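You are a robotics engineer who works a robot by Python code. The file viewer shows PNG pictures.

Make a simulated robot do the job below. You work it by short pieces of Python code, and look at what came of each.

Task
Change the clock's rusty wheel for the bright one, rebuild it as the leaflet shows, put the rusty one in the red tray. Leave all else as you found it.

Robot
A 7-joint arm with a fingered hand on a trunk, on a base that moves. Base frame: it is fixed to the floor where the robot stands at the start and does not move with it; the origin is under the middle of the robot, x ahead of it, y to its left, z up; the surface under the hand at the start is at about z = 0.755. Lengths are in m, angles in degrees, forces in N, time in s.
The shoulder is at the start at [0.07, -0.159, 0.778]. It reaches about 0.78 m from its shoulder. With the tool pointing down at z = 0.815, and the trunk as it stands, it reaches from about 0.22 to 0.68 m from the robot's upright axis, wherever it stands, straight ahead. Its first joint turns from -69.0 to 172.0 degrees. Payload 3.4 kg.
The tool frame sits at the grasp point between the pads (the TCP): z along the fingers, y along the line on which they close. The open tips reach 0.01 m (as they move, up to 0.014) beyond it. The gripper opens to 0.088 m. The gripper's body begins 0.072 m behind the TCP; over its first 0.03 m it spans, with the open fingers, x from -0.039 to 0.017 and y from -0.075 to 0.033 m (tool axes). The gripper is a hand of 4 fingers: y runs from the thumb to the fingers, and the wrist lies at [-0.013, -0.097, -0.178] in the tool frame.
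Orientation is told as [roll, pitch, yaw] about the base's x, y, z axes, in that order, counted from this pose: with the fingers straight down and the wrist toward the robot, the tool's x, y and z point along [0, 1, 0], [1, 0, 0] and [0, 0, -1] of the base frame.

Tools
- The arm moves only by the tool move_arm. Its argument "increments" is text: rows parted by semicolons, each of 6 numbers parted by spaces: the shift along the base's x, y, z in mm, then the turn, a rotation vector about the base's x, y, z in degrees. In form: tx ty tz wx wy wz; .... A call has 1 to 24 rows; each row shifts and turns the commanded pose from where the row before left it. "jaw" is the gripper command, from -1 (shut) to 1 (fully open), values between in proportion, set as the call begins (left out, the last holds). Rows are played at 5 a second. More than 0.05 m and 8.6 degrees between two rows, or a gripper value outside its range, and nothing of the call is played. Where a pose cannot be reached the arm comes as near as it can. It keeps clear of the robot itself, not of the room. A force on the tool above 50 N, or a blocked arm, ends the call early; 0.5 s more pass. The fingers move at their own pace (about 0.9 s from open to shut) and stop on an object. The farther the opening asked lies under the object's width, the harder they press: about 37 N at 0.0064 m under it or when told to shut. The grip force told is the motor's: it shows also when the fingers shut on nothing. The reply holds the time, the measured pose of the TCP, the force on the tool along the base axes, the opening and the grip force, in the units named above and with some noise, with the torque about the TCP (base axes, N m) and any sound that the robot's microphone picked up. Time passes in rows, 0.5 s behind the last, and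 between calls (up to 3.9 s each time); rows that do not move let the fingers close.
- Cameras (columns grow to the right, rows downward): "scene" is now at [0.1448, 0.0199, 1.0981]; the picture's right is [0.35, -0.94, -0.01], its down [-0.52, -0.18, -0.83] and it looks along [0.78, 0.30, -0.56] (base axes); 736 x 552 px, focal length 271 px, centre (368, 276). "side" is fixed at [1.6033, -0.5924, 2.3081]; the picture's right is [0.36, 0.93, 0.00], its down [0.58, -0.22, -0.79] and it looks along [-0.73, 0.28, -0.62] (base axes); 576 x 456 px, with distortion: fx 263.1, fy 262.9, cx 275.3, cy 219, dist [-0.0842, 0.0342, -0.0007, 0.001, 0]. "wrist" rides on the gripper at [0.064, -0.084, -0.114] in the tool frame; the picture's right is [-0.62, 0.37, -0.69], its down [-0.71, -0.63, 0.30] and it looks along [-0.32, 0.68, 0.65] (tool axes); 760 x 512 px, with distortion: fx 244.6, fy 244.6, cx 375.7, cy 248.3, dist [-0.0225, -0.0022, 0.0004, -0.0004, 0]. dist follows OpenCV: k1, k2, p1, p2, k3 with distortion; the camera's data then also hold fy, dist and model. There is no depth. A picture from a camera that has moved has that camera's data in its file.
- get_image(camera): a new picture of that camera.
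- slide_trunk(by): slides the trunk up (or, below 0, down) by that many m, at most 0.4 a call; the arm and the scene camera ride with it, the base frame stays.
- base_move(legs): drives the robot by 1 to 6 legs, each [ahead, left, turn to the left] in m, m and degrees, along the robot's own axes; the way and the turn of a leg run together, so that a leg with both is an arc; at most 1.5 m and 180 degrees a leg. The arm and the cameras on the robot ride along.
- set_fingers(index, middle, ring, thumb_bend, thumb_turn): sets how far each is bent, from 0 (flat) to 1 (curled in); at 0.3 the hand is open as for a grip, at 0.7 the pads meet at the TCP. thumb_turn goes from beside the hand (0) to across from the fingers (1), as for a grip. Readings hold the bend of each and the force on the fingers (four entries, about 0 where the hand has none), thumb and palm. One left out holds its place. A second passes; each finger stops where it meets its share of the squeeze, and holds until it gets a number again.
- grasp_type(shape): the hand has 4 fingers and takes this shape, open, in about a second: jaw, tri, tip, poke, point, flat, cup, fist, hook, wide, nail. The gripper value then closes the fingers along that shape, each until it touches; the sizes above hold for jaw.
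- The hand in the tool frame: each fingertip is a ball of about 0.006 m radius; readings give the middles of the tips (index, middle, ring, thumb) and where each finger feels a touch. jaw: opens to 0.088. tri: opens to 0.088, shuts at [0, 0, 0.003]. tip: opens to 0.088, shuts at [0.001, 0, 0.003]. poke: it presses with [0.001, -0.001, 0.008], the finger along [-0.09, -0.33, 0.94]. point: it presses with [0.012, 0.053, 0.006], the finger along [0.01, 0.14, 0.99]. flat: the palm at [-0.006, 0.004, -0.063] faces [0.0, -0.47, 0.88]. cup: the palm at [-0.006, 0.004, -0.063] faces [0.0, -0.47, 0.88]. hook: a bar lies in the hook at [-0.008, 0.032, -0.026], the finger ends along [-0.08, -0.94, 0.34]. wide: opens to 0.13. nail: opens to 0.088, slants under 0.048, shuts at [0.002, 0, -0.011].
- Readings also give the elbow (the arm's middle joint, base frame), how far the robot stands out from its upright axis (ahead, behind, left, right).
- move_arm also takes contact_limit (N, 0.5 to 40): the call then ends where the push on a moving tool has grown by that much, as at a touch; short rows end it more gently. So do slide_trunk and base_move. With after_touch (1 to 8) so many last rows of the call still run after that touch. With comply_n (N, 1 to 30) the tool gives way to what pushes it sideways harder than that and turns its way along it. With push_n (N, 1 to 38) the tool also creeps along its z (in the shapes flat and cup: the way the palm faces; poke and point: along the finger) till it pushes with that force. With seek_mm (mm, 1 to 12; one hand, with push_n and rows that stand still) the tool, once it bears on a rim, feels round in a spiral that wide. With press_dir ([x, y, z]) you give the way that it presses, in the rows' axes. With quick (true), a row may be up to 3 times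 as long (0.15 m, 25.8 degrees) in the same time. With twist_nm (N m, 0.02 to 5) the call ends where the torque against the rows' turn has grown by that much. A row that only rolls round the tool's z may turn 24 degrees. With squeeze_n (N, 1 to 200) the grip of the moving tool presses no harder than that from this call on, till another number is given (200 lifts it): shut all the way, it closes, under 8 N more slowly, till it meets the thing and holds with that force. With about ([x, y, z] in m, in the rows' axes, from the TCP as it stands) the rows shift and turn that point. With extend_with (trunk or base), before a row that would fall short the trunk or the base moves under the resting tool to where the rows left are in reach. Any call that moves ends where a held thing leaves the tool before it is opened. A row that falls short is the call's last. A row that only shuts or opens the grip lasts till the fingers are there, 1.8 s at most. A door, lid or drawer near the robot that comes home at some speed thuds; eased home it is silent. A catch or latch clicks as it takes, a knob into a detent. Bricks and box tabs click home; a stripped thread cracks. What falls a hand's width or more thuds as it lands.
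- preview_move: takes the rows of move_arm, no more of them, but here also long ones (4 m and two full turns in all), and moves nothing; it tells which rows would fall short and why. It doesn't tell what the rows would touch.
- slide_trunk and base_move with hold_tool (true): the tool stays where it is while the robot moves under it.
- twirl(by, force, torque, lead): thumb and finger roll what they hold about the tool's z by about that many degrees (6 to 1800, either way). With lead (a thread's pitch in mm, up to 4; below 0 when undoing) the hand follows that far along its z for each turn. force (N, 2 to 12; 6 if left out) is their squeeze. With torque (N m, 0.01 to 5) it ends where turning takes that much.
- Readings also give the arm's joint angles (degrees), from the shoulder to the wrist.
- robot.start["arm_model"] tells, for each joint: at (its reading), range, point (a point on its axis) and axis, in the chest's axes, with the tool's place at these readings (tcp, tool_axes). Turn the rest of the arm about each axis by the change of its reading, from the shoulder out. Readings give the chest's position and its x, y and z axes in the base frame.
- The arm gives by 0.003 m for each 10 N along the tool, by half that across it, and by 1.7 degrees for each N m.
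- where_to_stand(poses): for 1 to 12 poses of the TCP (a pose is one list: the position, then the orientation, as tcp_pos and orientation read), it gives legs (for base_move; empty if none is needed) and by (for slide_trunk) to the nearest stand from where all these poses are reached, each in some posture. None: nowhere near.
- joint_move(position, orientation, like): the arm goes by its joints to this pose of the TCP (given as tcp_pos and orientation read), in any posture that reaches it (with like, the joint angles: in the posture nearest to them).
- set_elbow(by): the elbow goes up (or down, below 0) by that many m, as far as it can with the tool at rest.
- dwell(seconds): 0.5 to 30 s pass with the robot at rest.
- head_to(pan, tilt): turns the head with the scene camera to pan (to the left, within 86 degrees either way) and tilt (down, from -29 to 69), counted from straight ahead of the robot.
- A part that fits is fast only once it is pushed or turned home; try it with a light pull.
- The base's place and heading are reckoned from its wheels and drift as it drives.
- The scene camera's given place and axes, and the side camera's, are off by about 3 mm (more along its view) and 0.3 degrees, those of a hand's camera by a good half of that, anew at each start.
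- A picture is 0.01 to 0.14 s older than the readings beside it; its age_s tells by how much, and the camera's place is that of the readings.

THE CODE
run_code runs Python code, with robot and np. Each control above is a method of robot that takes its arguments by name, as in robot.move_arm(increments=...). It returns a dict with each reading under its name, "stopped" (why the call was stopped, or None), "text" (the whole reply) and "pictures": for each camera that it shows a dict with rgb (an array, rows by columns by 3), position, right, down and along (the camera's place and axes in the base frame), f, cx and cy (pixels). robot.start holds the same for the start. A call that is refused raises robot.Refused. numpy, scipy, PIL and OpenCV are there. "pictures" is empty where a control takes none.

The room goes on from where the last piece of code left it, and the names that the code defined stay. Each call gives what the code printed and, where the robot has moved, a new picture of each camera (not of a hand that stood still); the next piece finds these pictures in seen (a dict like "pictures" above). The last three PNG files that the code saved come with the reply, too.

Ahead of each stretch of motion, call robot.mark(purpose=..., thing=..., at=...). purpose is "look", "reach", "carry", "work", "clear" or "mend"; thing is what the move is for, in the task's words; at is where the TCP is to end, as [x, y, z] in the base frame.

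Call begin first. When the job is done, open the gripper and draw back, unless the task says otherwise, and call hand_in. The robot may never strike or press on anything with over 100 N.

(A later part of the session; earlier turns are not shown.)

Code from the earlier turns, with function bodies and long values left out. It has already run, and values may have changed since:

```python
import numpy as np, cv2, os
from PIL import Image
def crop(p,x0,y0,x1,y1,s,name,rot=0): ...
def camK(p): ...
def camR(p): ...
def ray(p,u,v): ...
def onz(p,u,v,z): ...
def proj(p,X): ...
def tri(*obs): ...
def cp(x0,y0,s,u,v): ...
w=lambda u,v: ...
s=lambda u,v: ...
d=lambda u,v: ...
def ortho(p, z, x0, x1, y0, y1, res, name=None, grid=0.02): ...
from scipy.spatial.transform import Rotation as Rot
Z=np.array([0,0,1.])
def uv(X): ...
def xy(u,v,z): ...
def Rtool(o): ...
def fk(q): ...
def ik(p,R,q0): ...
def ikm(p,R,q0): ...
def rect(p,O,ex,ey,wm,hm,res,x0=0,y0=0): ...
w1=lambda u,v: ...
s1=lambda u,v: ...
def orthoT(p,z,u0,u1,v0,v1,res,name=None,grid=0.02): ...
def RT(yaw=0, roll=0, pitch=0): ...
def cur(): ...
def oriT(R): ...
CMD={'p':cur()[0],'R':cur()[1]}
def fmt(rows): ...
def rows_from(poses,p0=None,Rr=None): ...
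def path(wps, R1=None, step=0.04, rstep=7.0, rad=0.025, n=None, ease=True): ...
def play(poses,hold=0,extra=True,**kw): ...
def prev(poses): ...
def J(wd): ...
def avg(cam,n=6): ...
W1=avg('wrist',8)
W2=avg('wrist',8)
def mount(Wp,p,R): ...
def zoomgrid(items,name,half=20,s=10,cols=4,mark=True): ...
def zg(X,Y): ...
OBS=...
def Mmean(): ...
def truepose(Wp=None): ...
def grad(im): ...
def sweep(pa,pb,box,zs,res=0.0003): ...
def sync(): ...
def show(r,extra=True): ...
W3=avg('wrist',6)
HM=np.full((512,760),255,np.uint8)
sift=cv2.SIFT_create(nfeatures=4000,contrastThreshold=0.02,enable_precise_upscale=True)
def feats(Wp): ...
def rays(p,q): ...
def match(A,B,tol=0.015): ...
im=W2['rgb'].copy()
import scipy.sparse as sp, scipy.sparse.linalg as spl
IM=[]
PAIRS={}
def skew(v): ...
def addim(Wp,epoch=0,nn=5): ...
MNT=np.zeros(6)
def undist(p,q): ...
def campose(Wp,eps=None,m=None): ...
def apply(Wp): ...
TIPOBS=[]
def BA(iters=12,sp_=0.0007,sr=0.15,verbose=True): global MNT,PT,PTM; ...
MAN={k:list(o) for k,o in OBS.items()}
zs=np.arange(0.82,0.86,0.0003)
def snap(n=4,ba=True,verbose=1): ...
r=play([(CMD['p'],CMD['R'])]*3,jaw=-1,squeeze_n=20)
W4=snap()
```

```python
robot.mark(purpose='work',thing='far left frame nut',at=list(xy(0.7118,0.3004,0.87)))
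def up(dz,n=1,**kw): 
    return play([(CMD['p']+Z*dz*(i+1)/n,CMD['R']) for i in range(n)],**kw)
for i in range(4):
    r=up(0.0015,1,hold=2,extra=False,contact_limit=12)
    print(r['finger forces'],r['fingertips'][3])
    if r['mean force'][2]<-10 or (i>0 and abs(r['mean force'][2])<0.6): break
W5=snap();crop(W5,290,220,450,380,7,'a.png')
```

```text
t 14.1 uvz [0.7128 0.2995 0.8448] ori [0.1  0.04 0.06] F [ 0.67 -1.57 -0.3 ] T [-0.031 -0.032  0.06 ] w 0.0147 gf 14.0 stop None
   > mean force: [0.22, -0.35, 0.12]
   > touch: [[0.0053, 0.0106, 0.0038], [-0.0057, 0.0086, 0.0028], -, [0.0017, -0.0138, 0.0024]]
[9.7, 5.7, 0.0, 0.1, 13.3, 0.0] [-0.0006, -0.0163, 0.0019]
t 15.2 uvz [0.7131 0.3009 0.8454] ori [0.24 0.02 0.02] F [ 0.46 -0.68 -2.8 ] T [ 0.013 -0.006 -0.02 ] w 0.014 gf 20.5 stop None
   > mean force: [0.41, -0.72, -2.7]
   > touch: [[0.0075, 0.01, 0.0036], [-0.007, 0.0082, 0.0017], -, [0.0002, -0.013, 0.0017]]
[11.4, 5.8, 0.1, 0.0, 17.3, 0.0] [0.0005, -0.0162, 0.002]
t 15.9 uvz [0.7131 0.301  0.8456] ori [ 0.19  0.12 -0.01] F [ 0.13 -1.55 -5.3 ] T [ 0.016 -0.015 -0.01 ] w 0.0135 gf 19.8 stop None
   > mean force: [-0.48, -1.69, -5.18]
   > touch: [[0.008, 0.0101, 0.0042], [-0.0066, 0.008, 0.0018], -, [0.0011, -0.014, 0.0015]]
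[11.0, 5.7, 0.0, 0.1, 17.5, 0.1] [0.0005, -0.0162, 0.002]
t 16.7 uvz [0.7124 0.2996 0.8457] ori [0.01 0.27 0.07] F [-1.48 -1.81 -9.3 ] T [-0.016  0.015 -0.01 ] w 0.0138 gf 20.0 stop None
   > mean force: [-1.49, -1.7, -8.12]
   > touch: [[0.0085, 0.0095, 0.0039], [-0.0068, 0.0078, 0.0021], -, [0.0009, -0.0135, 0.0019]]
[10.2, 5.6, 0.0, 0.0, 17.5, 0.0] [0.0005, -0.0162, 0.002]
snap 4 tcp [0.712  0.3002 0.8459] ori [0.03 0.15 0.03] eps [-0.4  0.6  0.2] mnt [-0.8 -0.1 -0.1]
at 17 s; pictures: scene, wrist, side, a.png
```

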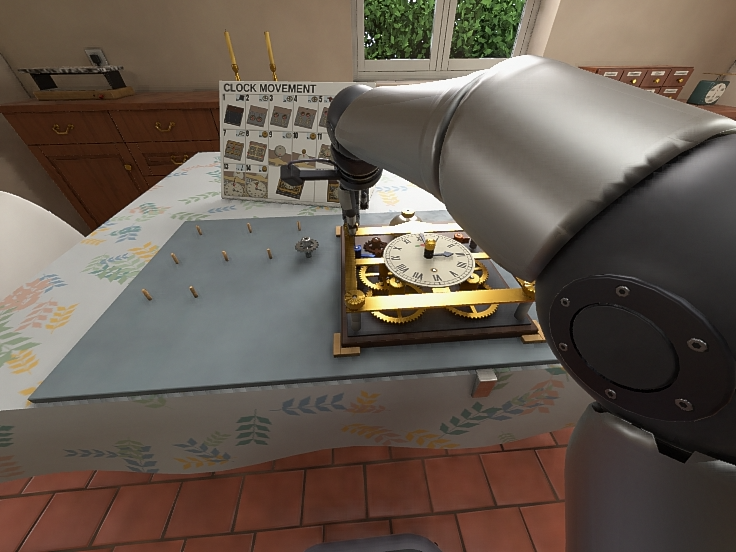

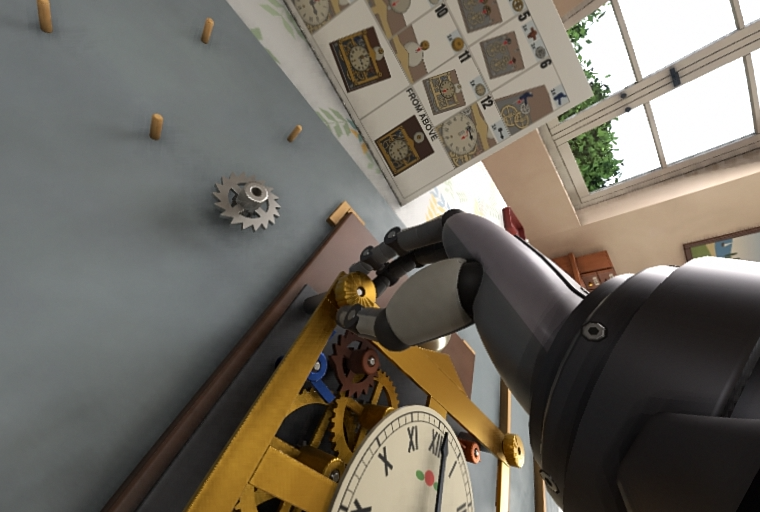

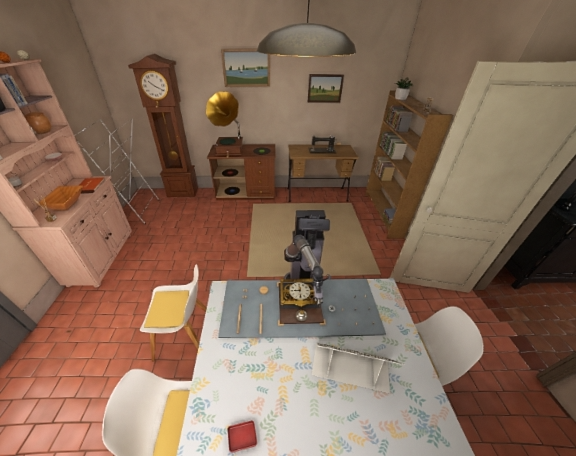

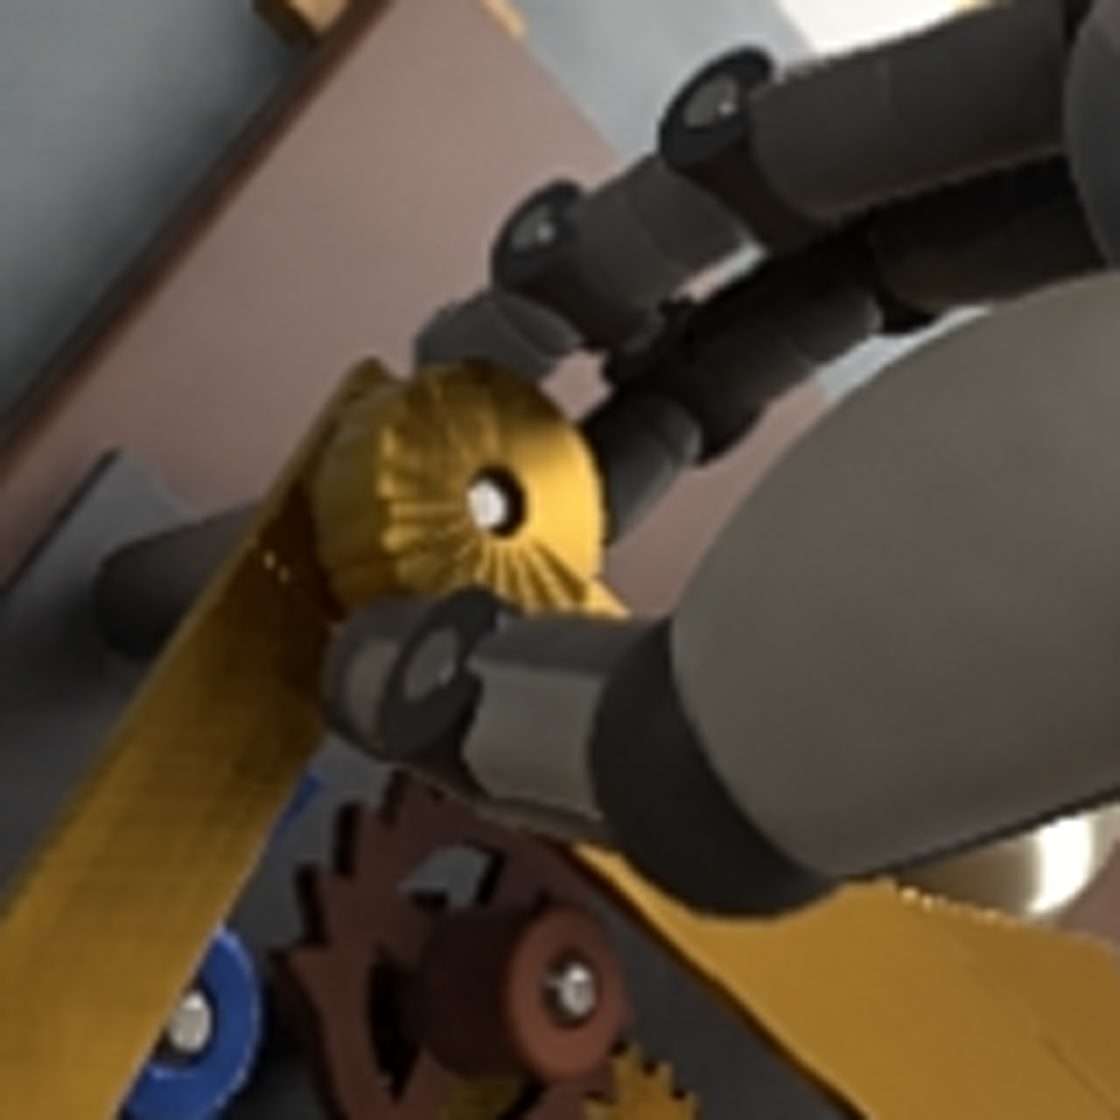

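```python
for i in range(3):
    r=up(0.0015,1,hold=2,extra=False,contact_limit=12)
    print(r['finger forces'],r['fingertips'][3])
    if r['mean force'][2]<-15 or r['mean force'][2]>-4: break
W6=snap();crop(W6,290,220,450,380,7,'a.png')
```

```text
t 17.7 uvz [0.7126 0.2997 0.8462] ori [-0.02  0.34  0.06] F [ -1.1   -1.67 -11.8 ] T [-0.013  0.006  0.04 ] w 0.0134 gf 20.2 stop None
   > mean force: [-2.03, -1.9, -11.41]
   > touch: [[0.0078, 0.0098, 0.004], [-0.0073, 0.0073, 0.0029], -, [0.0007, -0.0141, 0.0029]]
[9.8, 5.6, 0.0, 0.0, 17.4, 0.0] [-0.0002, -0.0176, 0.0033]
t 18.5 uvz [0.7117 0.3015 0.8461] ori [-0.01  0.38  0.03] F [ -1.99  -1.25 -14.  ] T [-0.021 -0.029  0.01 ] w 0.0134 gf 19.6 stop None
   > mean force: [-2.96, -0.71, -13.27]
   > touch: [[0.0066, 0.0087, 0.0034], [-0.0063, 0.0073, 0.0022], -, [0.001, -0.0136, 0.0033]]
[9.8, 5.6, 0.0, 0.1, 17.4, 0.1] [-0.0002, -0.0176, 0.0033]
t 19.5 uvz [0.7114 0.3003 0.8484] ori [-0.01  0.29  0.01] F [ -0.68  -3.12 -15.8 ] T [-0.05  -0.008  0.03 ] w 0.013 gf 19.9 stop None
   > mean force: [-1.53, -1.85, -15.76]
   > touch: [[0.0063, 0.0101, 0.0039], [-0.0055, 0.0081, 0.0032], -, [0.0007, -0.0131, 0.0024]]
[11.0, 7.0, 0.1, 0.0, 17.2, 0.0] [-0.001, -0.0173, 0.0021]
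snap 5 tcp [0.712  0.3    0.8486] ori [-0.01  0.23  0.05] eps [ 0.6 -0.3  0.1] mnt [-0.9 -0.  -0.3]
at 20 s; pictures: scene, wrist, side, a.png
```

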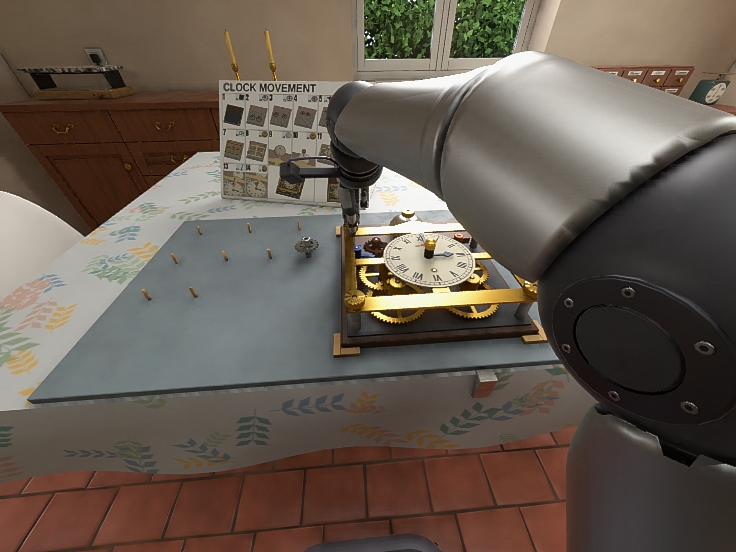

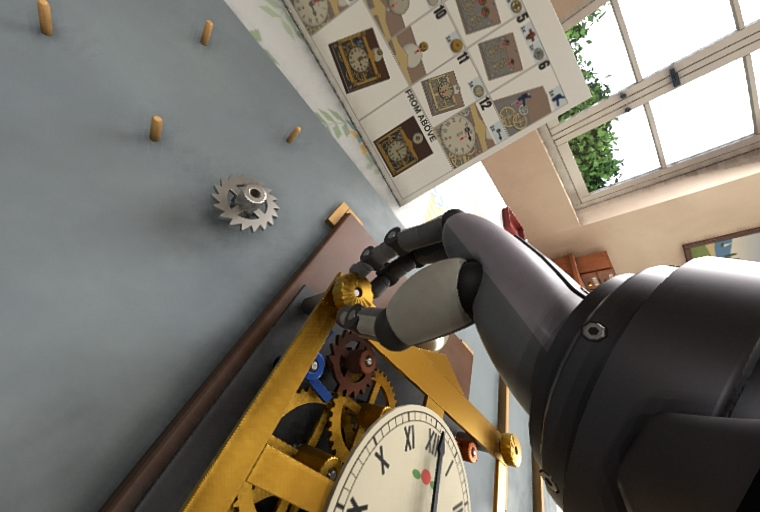

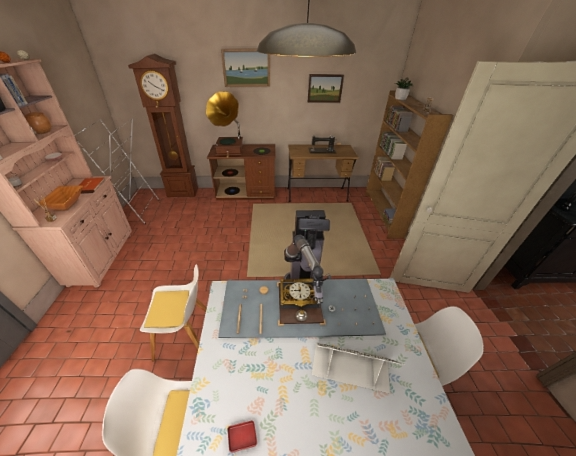

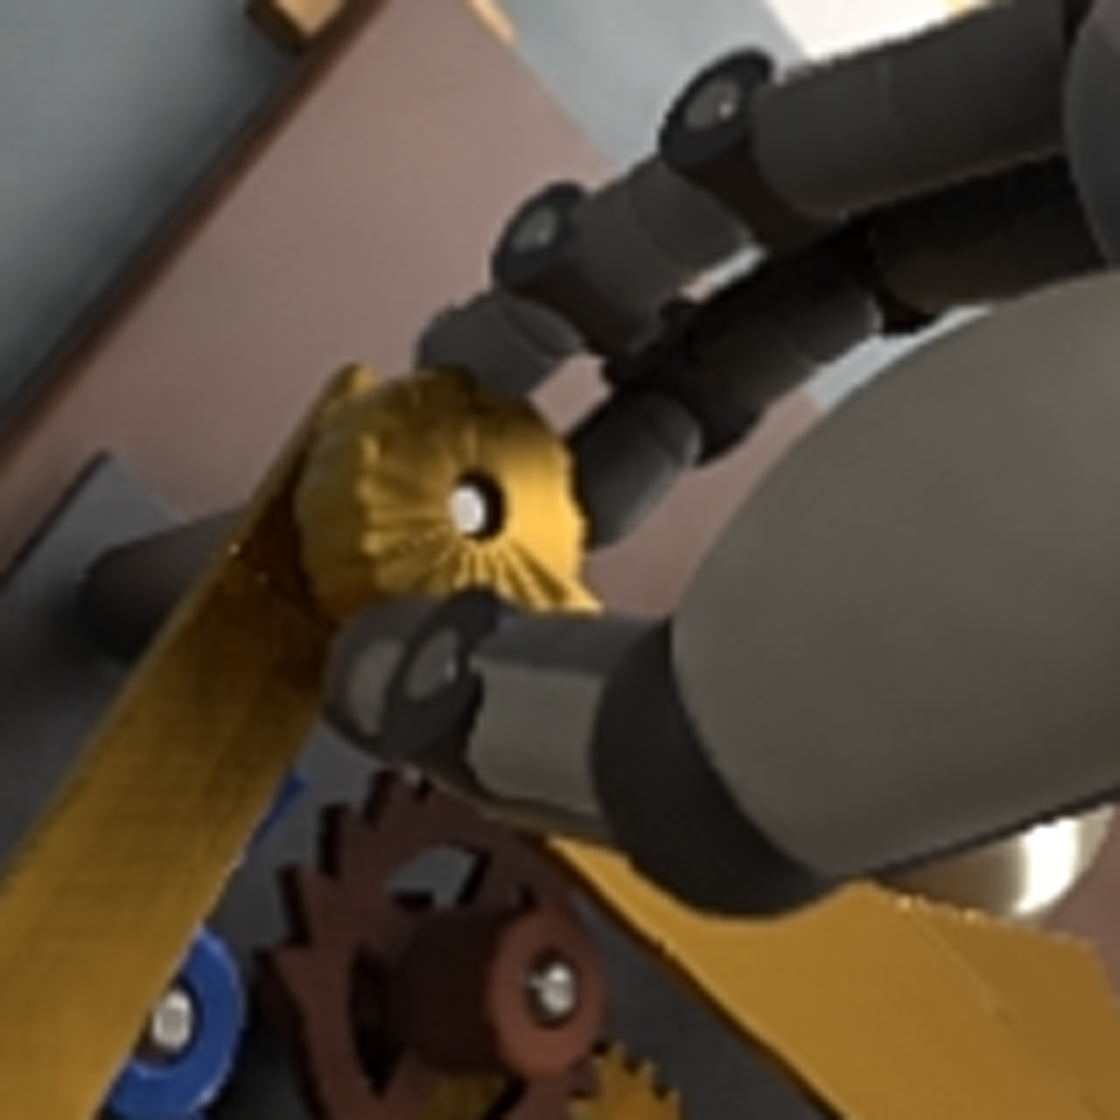

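```python
r=up(-0.0068,2,hold=2,extra=True)
# leaflet plane from the fitted points
Q=np.array([uv(x) for x in PT]);sel=(Q[:,0]>0.92)&(Q[:,0]<1.25)&(Q[:,1]>0.2)&(Q[:,1]<0.66)&(Q[:,2]>0.79)&(Q[:,2]<1.05)
L=PT[sel]
for k in range(4):
    c=L.mean(0);n=np.linalg.svd(L-c)[2][2];dd=(L-c)@n;L=L[np.abs(dd)<max(2*dd.std(),0.001)]
print(len(L),dd.std(),n)
if n[2]<0:n=-n
ex=np.cross(Z,n);ex/=np.linalg.norm(ex);ey=np.cross(n,ex)
o,rr=ray(W1,334,222);BRp=o+rr*((c-o)@n)/(rr@n);BL=BRp-ex*0.40
print(uv(ex),uv(ey))
acc=0;ws=0
for Wp,wt in ((W2,.3),(W3,1),(W4,1),(W5,1),(W6,1)):
    im=rect(Wp,BL,ex,ey,0.40,0.32,0.0002,x0=0.09).astype(float);m=(im.sum(2,keepdims=True)>30)*wt+1e-6
    acc=acc+im*m;ws=ws+m
im=acc/ws
im=im+1.5*(im-cv2.GaussianBlur(im,(0,0),5))
Image.fromarray(np.clip(im*1.3,0,255).astype(np.uint8)).save('a.png')
```

```text
t 20.6 uvz [0.7125 0.3004 0.8487] ori [ 0.16 -0.17  0.  ] F [-1.51 -4.37 -5.8 ] T [-0.034 -0.023 -0.01 ] w 0.0129 gf 20.2 stop None
   cmd [0.712  0.3    0.8418] tips [[0.0083, 0.0119, 0.0039], [-0.0057, 0.011, 0.0031], [-0.0215, -0.0038, -0.0552], [-0.001, -0.0173, 0.0021]] ff [11.8, 8.2, 0.1, 0.1, 19.6, 0.0] q [161.8, -7.6, 16.3, 77.0, -12.7, -48.5, 24.5]
   > mean force: [-3.37, -2.89, -6.77]
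   > touch: [[0.0071, 0.01, 0.0043], [-0.004, 0.0073, 0.0035], -, [0.001, -0.0145, 0.0017]]
374 0.0018489425019294198 [ 0.7207 -0.4839 -0.4964]
[-0.2433 -0.9699  0.    ] [ 0.4815 -0.1208  0.8681]
at 21 s; pictures: scene, wrist, side, a.png
```

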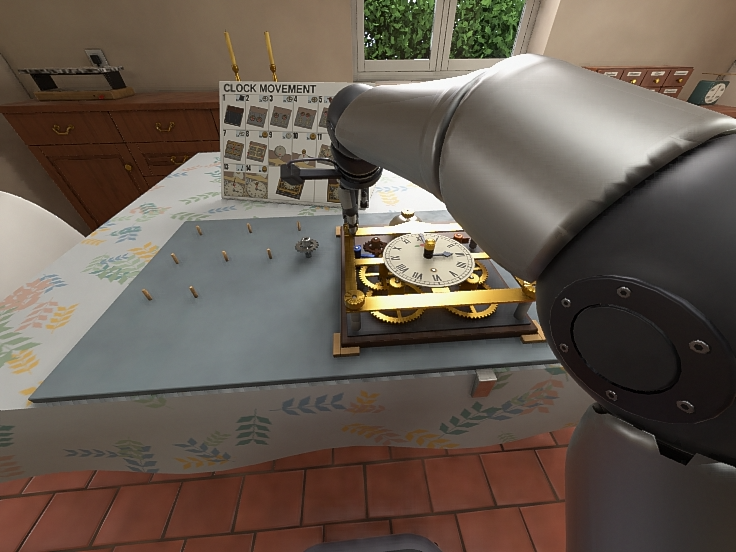

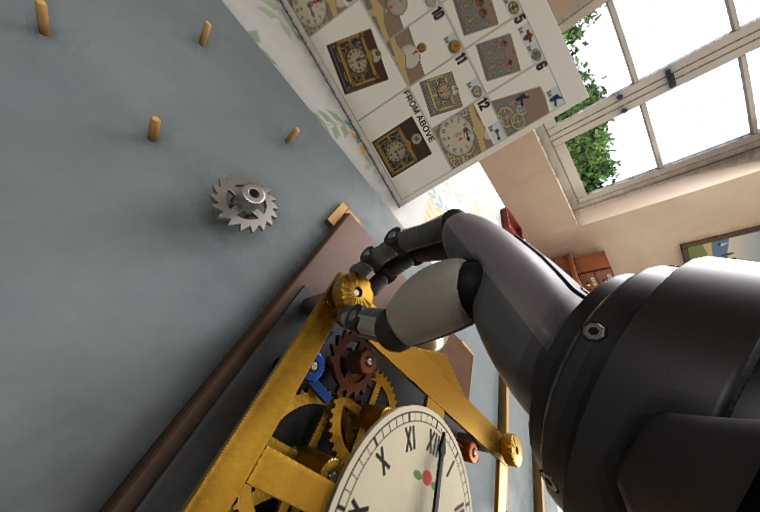

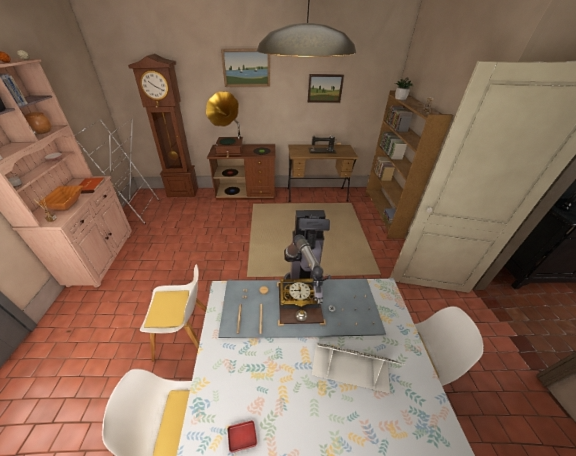

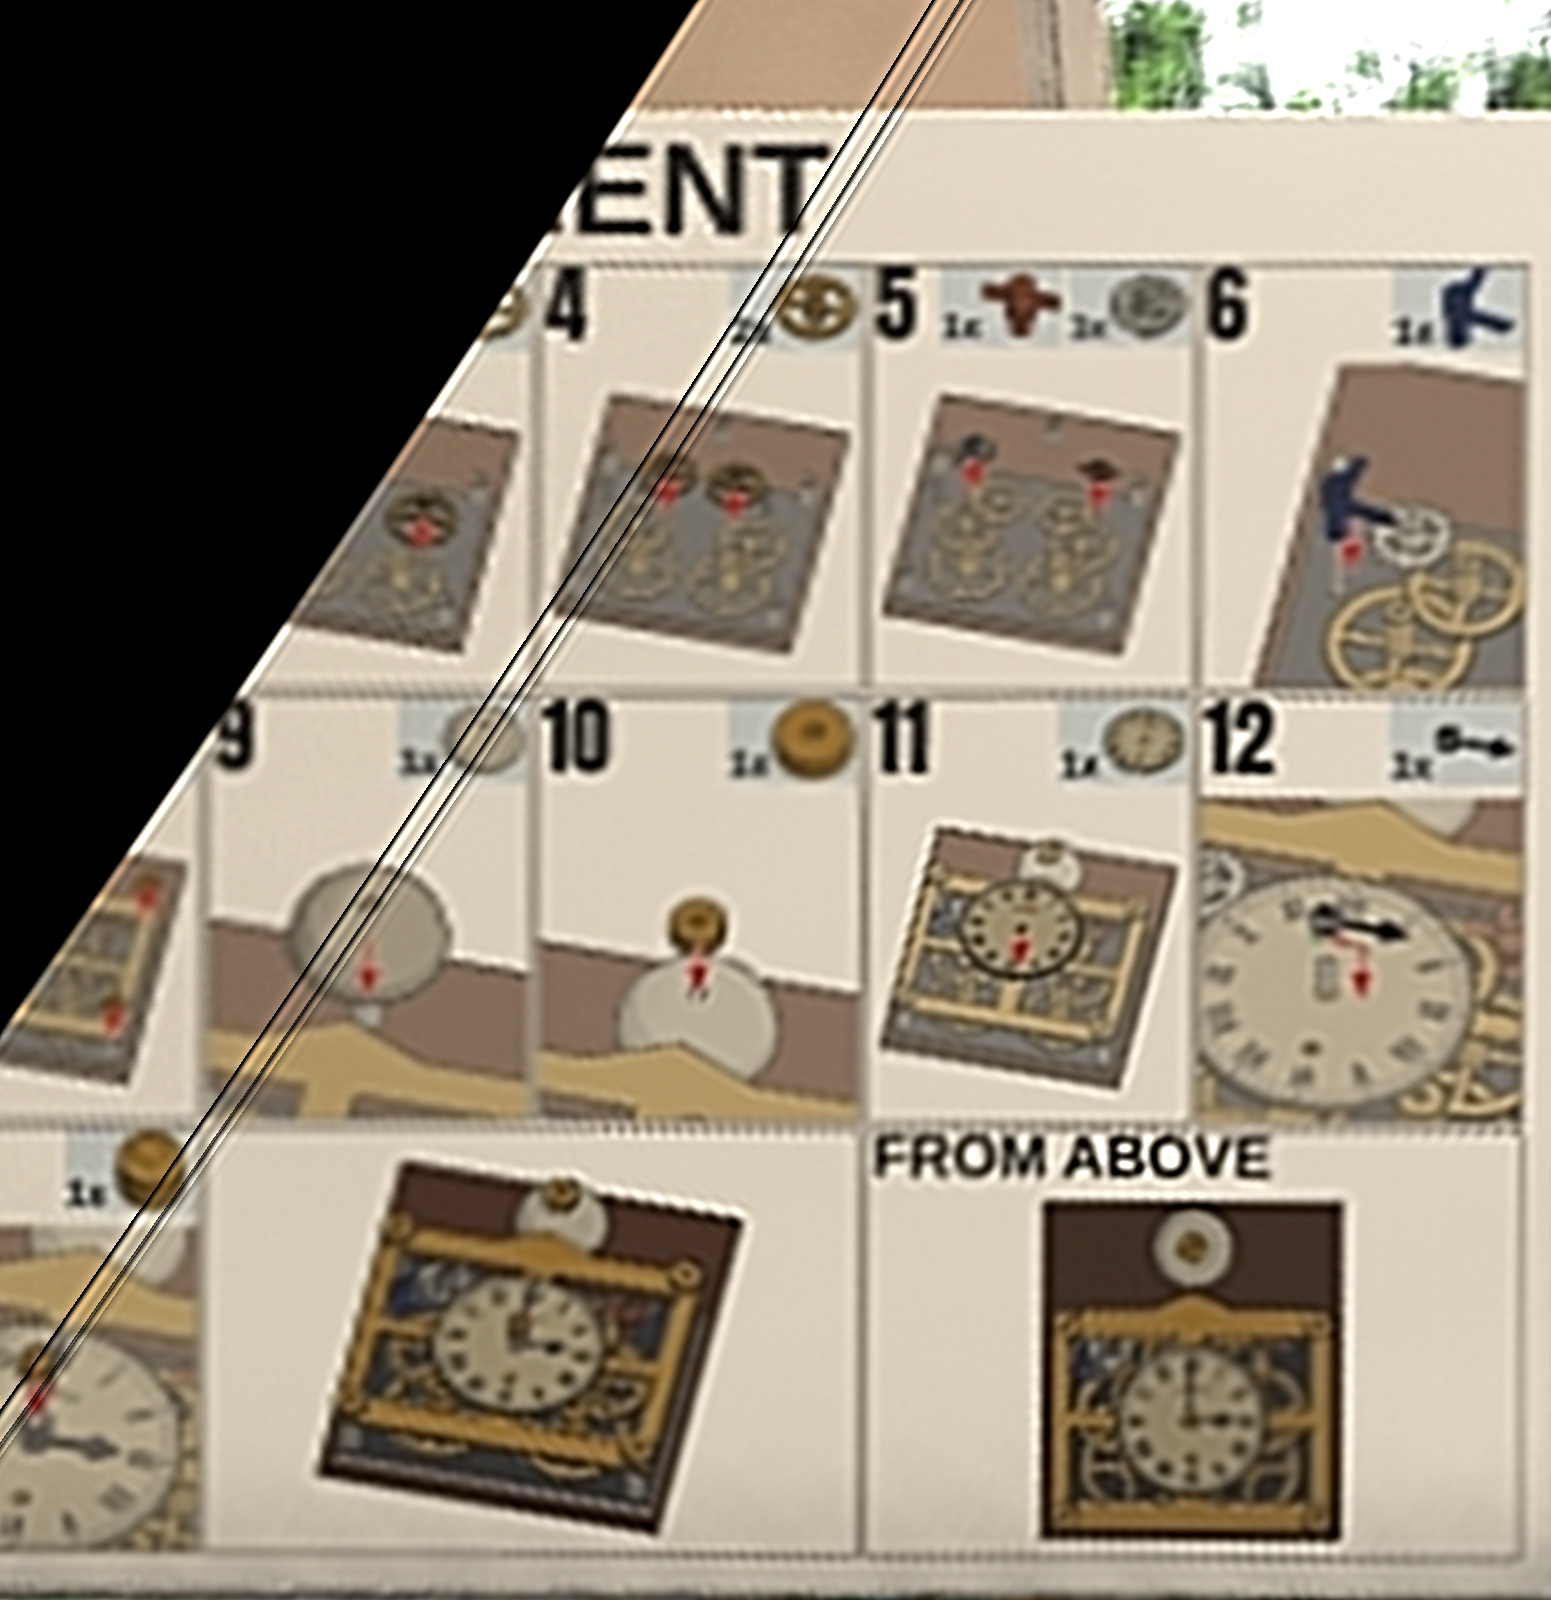

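```python
robot.mark(purpose='mend',thing='far left frame nut',at=list(xy(0.711,0.3018,0.8452)))
play([(CMD['p'],CMD['R'])]*2,jaw=J(0.034))
W7=snap()
play(path([(0.7108,0.3018,0.8452)],RT(0),n=2),contact_limit=2.5,hold=1)
```

```text
t 22.6 uvz [0.713  0.2995 0.8484] ori [ 0.13 -0.16  0.04] F [ 0.23 -0.34  0.1 ] T [-0.02   0.025  0.01 ] w 0.0327 gf 0.0 stop None
   cmd [0.712  0.3    0.8418] tips [[0.0078, 0.0226, 0.0039], [-0.0067, 0.0227, 0.004], [-0.0213, -0.0054, -0.0469], [-0.0001, -0.0241, 0.0025]] ff [0.0, 0.1, 0.1, 0.0, 0.1, 0.0] q [161.8, -7.6, 16.3, 77.0, -12.6, -48.5, 24.4]
   > mean force: [-0.88, -0.61, -1.78]
snap 6 tcp [0.7121 0.3002 0.8483] ori [ 0.1  -0.22  0.02] eps [-0.9  0.6 -0.1] mnt [-0.8 -0.1 -0.1]
t 23.6 uvz [0.7117 0.3033 0.8461] ori [ 0.08  0.35 -0.03] F [-0.43 -0.58 -0.3 ] T [ 0.015  0.016 -0.03 ] w 0.0327 gf 0.1 stop None
   cmd [0.7108 0.3018 0.8452] tips [[0.0078, 0.0226, 0.0039], [-0.0067, 0.0227, 0.004], [-0.0212, -0.006, -0.0465], [-0.0001, -0.0241, 0.0025]] ff [0.1, 0.1, 0.1, 0.0, 0.1, 0.0] q [161.5, -7.8, 16.5, 77.0, -12.4, -48.8, 24.6]
at 24 s; pictures: scene, wrist, side
```

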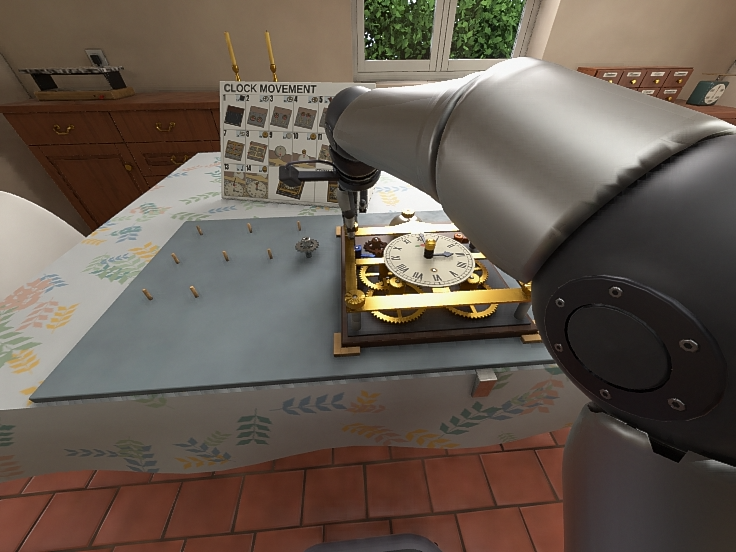

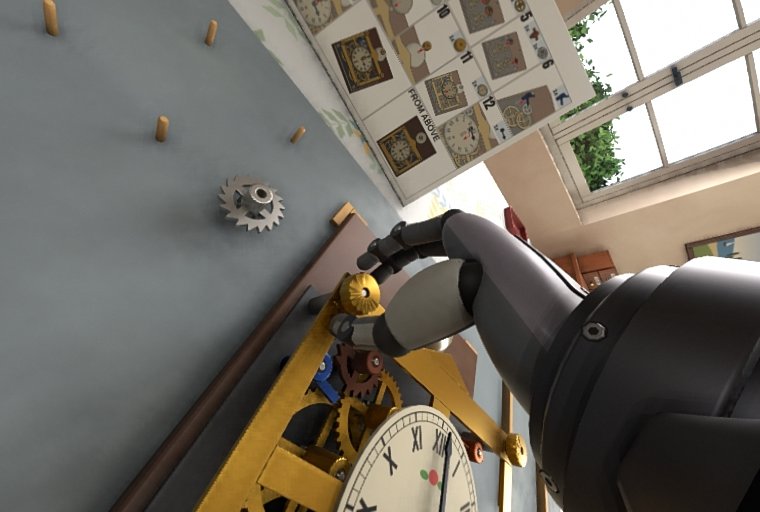

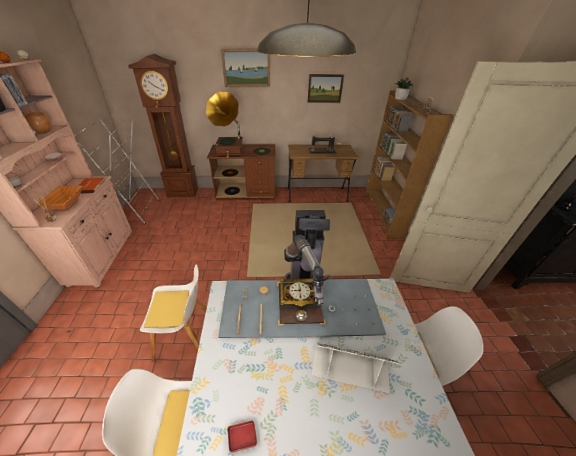

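```python
def snap(n=4,ba=True):
    Wp=avg('wrist',n);addim(Wp)
    if ba:
        BA(iters=8,verbose=False)
        print('snap',Wp['id'],'tcp',uv(Wp['tcp']),'ori',np.round(oriT(Wp['Rt']),2),'-cmd',np.round(uv(Wp['tcp']-CMD['p'])*1000,1),'eps',np.round(uv(Wp['eps'][:3])*1000,1),'mnt',np.round(MNT[:3]*1000,1))
    return Wp
CMD['p']=xy(0.7106,0.3022,0.8449);CMD['R']=RT(0,0,0.27)
robot.mark(purpose='work',thing='far left frame nut',at=list(CMD['p']))
play([(CMD['p'],CMD['R'])]*3,jaw=-1,squeeze_n=30)
W8=snap()
def turn(deg,n,dz=0,**kw):
    return play([(CMD['p']+Z*dz*(i+1)/n,Rot.from_euler('z',deg*(i+1)/n,degrees=True).as_matrix()@CMD['R']) for i in range(n)],**kw)
r=turn(30,10,twist_nm=0.2)
W9=snap()
a=cv2.resize(W8['rgb'][240:350,310:420],None,fx=6,fy=6,interpolation=cv2.INTER_CUBIC);b=cv2.resize(W9['rgb'][240:350,310:420],None,fx=6,fy=6,interpolation=cv2.INTER_CUBIC)
Image.fromarray(np.hstack([a,b])).save('a.png')
```

```text
t 25.3 uvz [0.7109 0.3048 0.8449] ori [0.17 0.34 0.08] F [-1.37  4.4  -0.5 ] T [-0.037 -0.045  0.07 ] w 0.0116 gf 29.5 stop None
   cmd [0.7106 0.3022 0.8449] tips [[0.0113, 0.0064, 0.0027], [-0.0093, 0.0138, 0.0027], [-0.021, -0.0063, -0.0518], [0.0022, -0.0138, 0.0029]] ff [9.5, 19.4, 0.1, 0.0, 24.0, 0.1] q [161.7, -7.9, 16.6, 77.3, -12.3, -48.5, 24.7]
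   > mean force: [0.71, 1.07, -0.04]
   > touch: [[0.0076, 0.0062, 0.0016], [-0.008, 0.0111, 0.0047], -, [0.0013, -0.011, 0.0016]]
snap 7 tcp [0.7103 0.3046 0.8444] ori [0.14 0.25 0.05] -cmd [-0.3  2.4 -0.5] eps [-0.6 -0.2 -0.5] mnt [-0.8 -0.2  0. ]
t 27.9 uvz [0.7085 0.3055 0.8447] ori [ 0.09  0.14 29.86] F [-3.78  4.59  0.9 ] T [ 0.023 -0.034 -0.03 ] w 0.0125 gf 30.1 stop None
   cmd [0.7106 0.3022 0.8449] tips [[0.0101, 0.0081, 0.0018], [-0.0054, 0.0152, 0.0037], [-0.0212, -0.0034, -0.0554], [0.0004, -0.014, 0.0013]] ff [19.3, 26.4, 0.0, 0.1, 26.4, 0.0] q [155.3, 7.9, 28.5, 76.2, -14.7, -48.4, -5.4]
   > touch: [[0.0065, 0.0075, 0.0017], [-0.0056, 0.013, 0.0039], -, [-0.0007, -0.0111, 0.0024]]
snap 8 tcp [0.7082 0.3049 0.8451] ori [ 0.05  0.11 29.81] -cmd [-2.4  2.7  0.2] eps [-0.3 -0.6  0.4] mnt [-0.3 -0.9 -0.7]
at 28 s; pictures: scene, wrist, side, a.png
```

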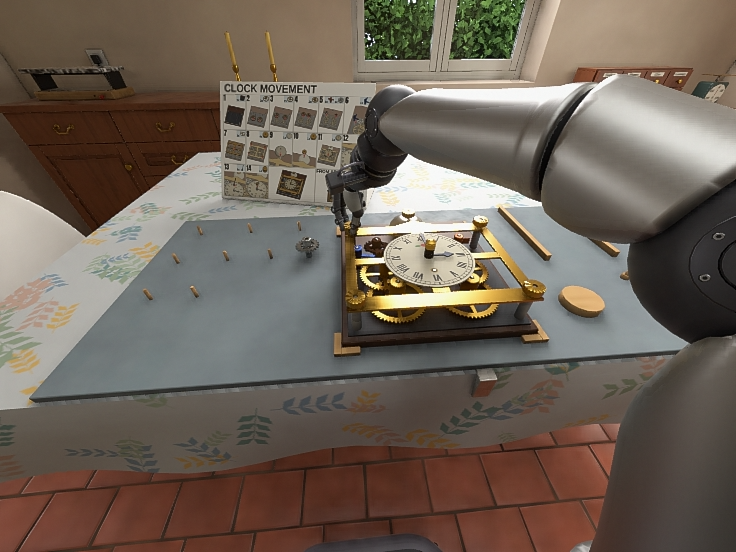

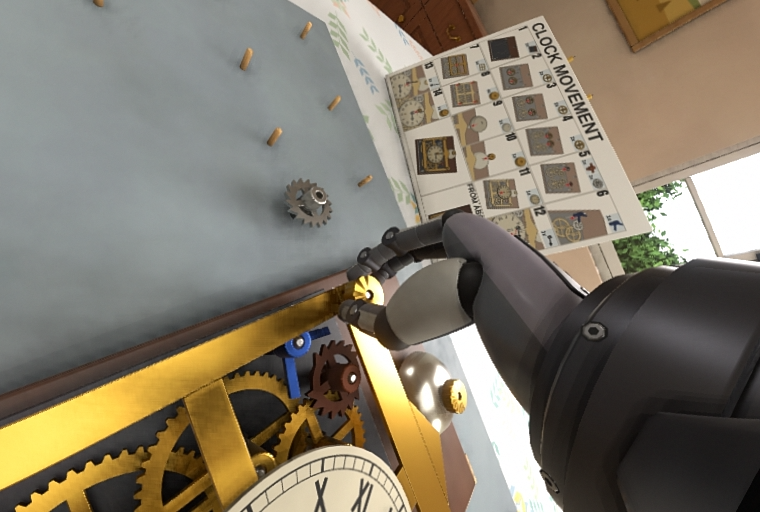

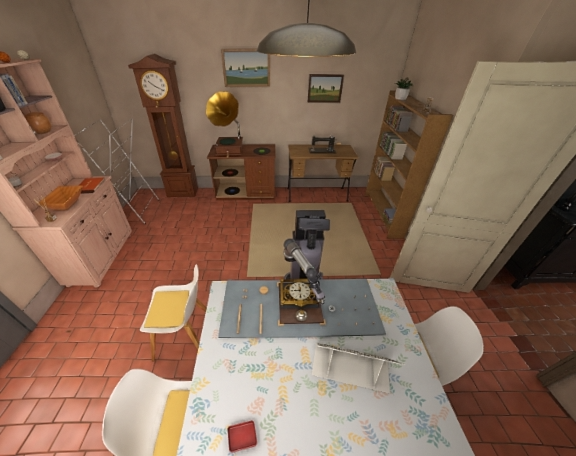

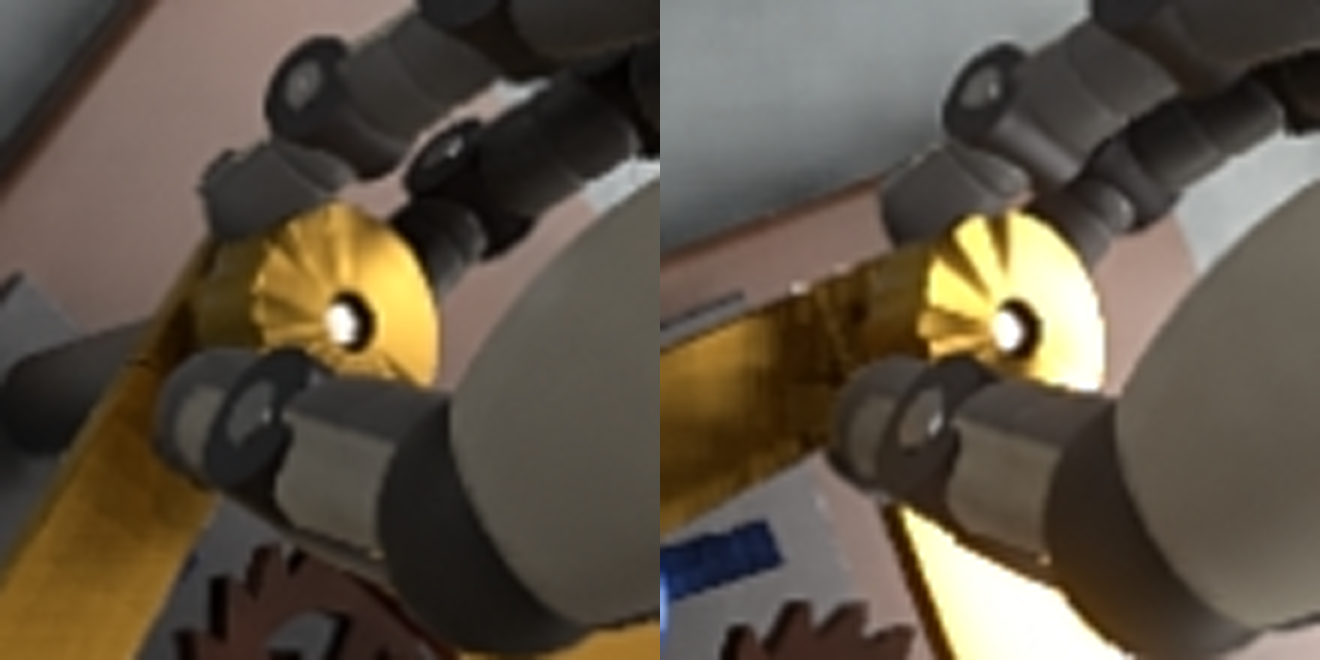

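```python
im=rect(W9,BL,ex,ey,0.42,0.30,0.0003,x0=-0.02).astype(float)
im=im+1.2*(im-cv2.GaussianBlur(im,(0,0),4))
Image.fromarray(np.clip(im*1.25,0,255).astype(np.uint8)).save('a.png')
S9=avg('scene',4)
crop(S9,280,195,680,375,3.5,'b.png')
crop(W9,230,260,500,512,4.5,'c.png')
```

```text
at 28 s; pictures: a.png, b.png, c.png
```

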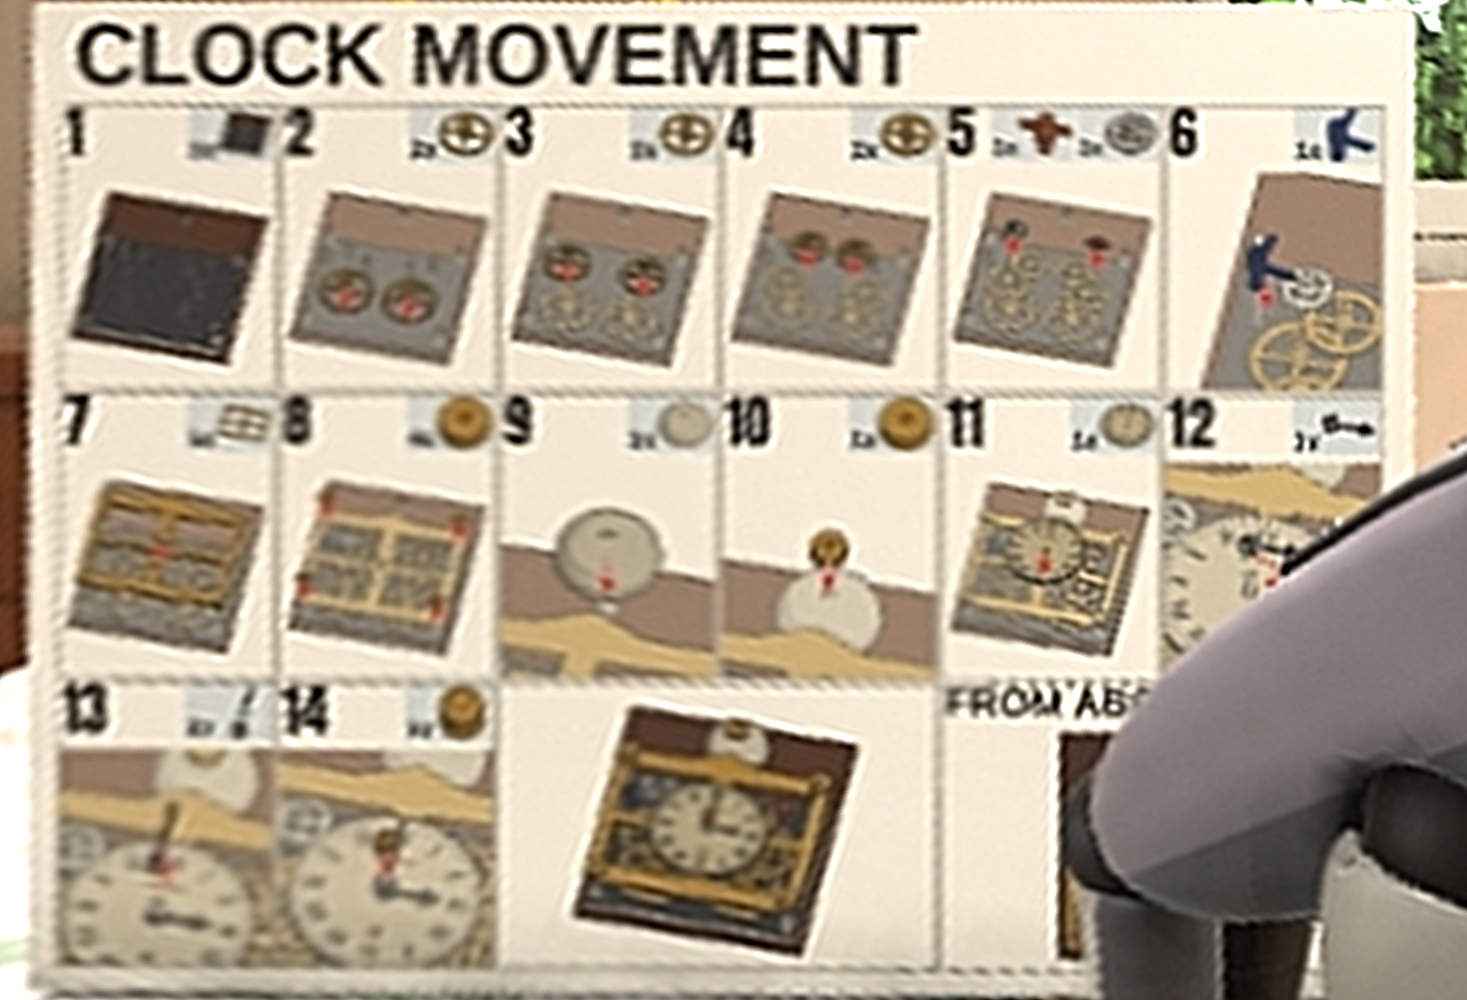

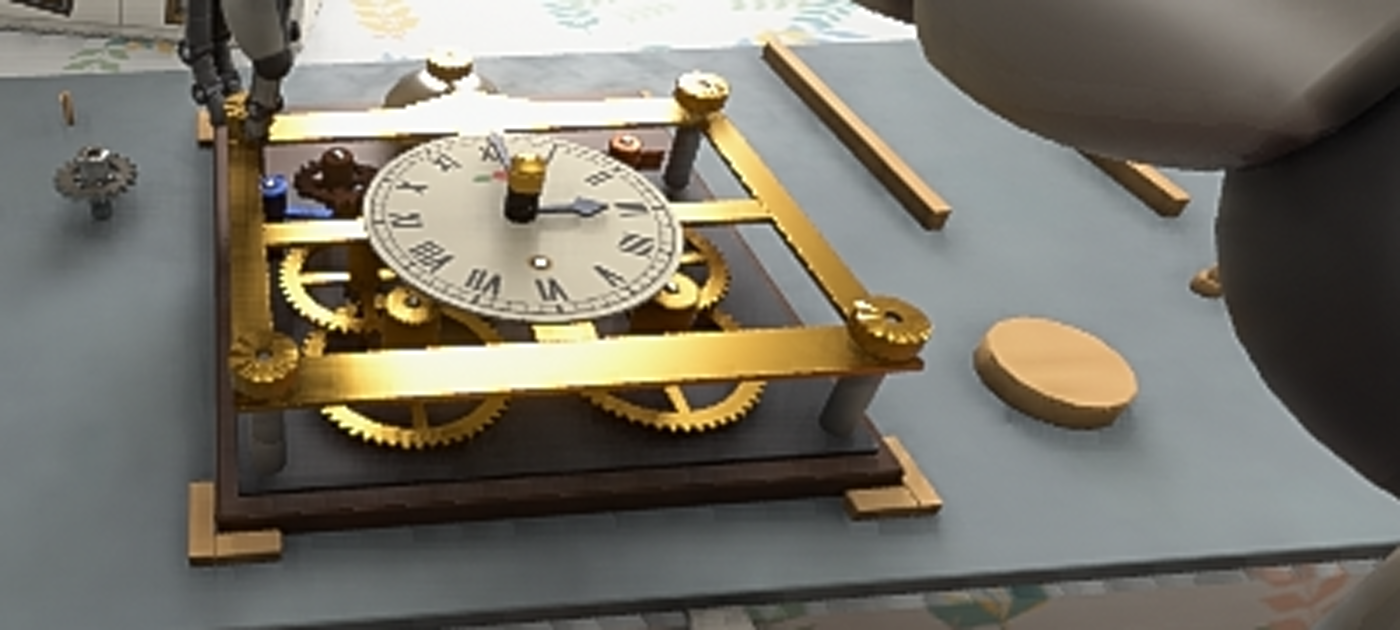

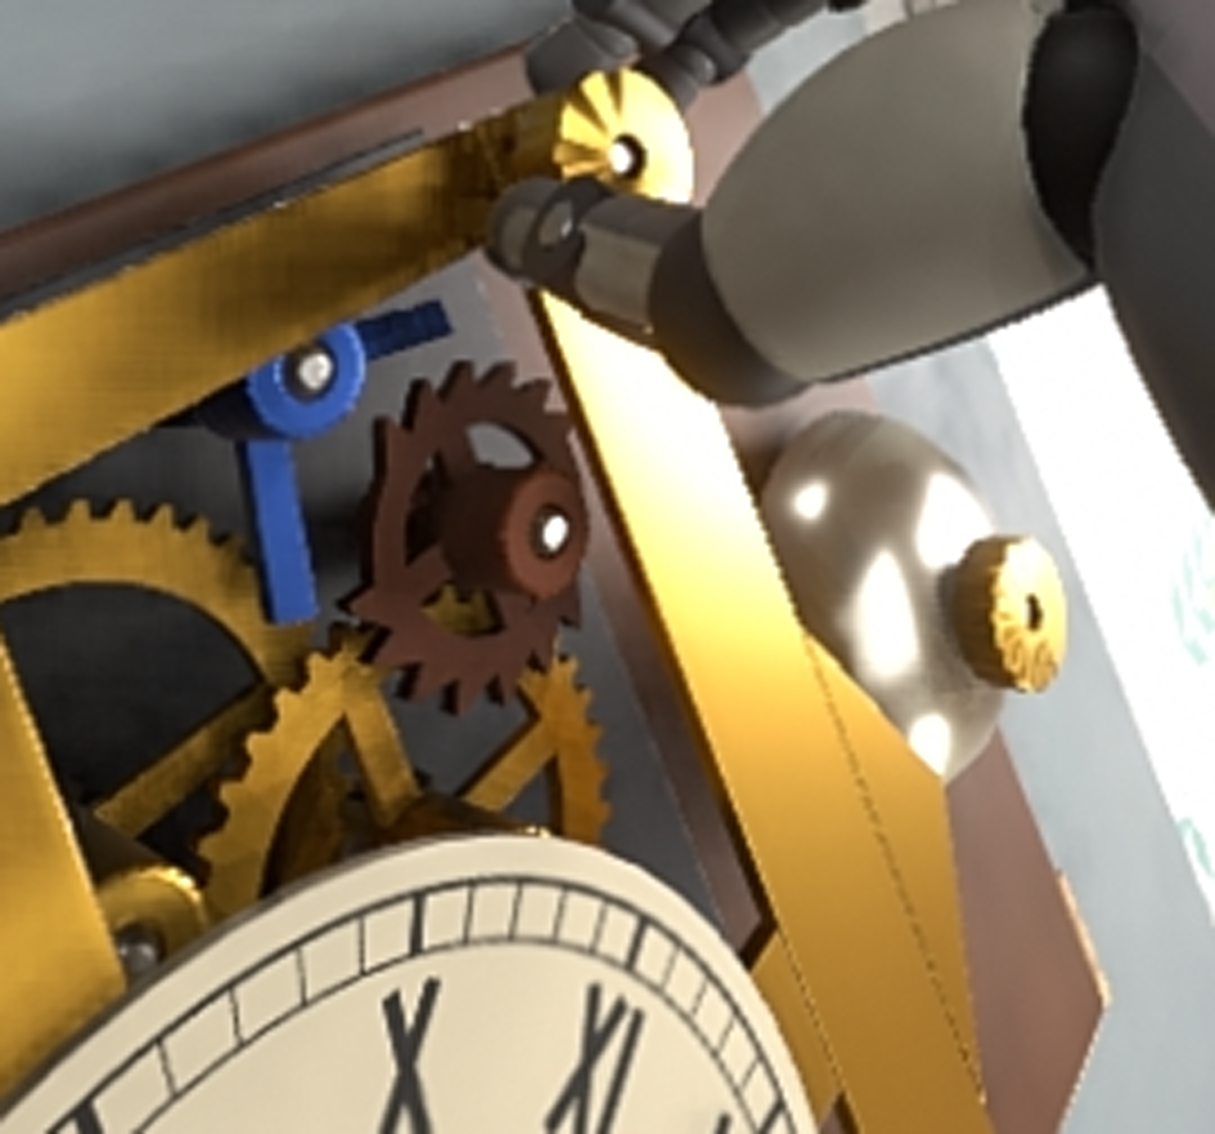

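```python
CMD['p']=CMD['p'].copy()
poses=[(CMD['p']+xy(-0.001,0.001,0.003)*min(1,(i+1)/4),Rot.from_euler('z',45*(i+1)/10,degrees=True).as_matrix()@CMD['R']) for i in range(10)]
prev(poses)
r=play(poses,hold=2,twist_nm=0.25,squeeze_n=18)
W10=snap()
def hand(Wp,s=6): return cv2.resize(Wp['rgb'][240:350,310:420],None,fx=s,fy=s,interpolation=cv2.INTER_CUBIC)
Image.fromarray(np.hstack([hand(W9),hand(W10)])).save('a.png')
```

```text
every row is in reach
fingertips at the last pose, as now bent (base frame): [[0.767, 0.058, 0.846], [0.784, 0.054, 0.844], [0.786, 0.031, 0.903], [0.762, 0.034, 0.846]]
t 30.4 uvz [0.7068 0.3055 0.8466] ori [ 0.55  0.52 74.97] F [-8.37  1.98 -2.3 ] T [ 0.05   0.039 -0.01 ] w 0.0142 gf 17.8 stop None
   cmd [0.7096 0.3032 0.8479] tips [[0.0064, 0.0088, 0.0017], [-0.005, 0.0144, 0.0028], [-0.0212, -0.0034, -0.0554], [0.0032, -0.0143, 0.0019]] ff [4.5, 11.2, 0.0, 0.1, 16.7, 0.0] q [136.0, 14.7, 47.3, 54.0, -11.7, -74.2, -50.8]
   > mean force: [-7.27, 5.74, -2.71]
   > touch: [[0.0044, 0.0058, 0.0024], [-0.0065, 0.0108, 0.0029], -, [0.0014, -0.0118, 0.0015]]
snap 9 tcp [0.7056 0.3051 0.8468] ori [ 0.48  0.55 74.92] -cmd [-4.   1.9 -1.1] eps [-1.2 -0.4  0.2] mnt [ 0.3 -0.9 -1. ]
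at 30 s; pictures: scene, wrist, side, a.png
```

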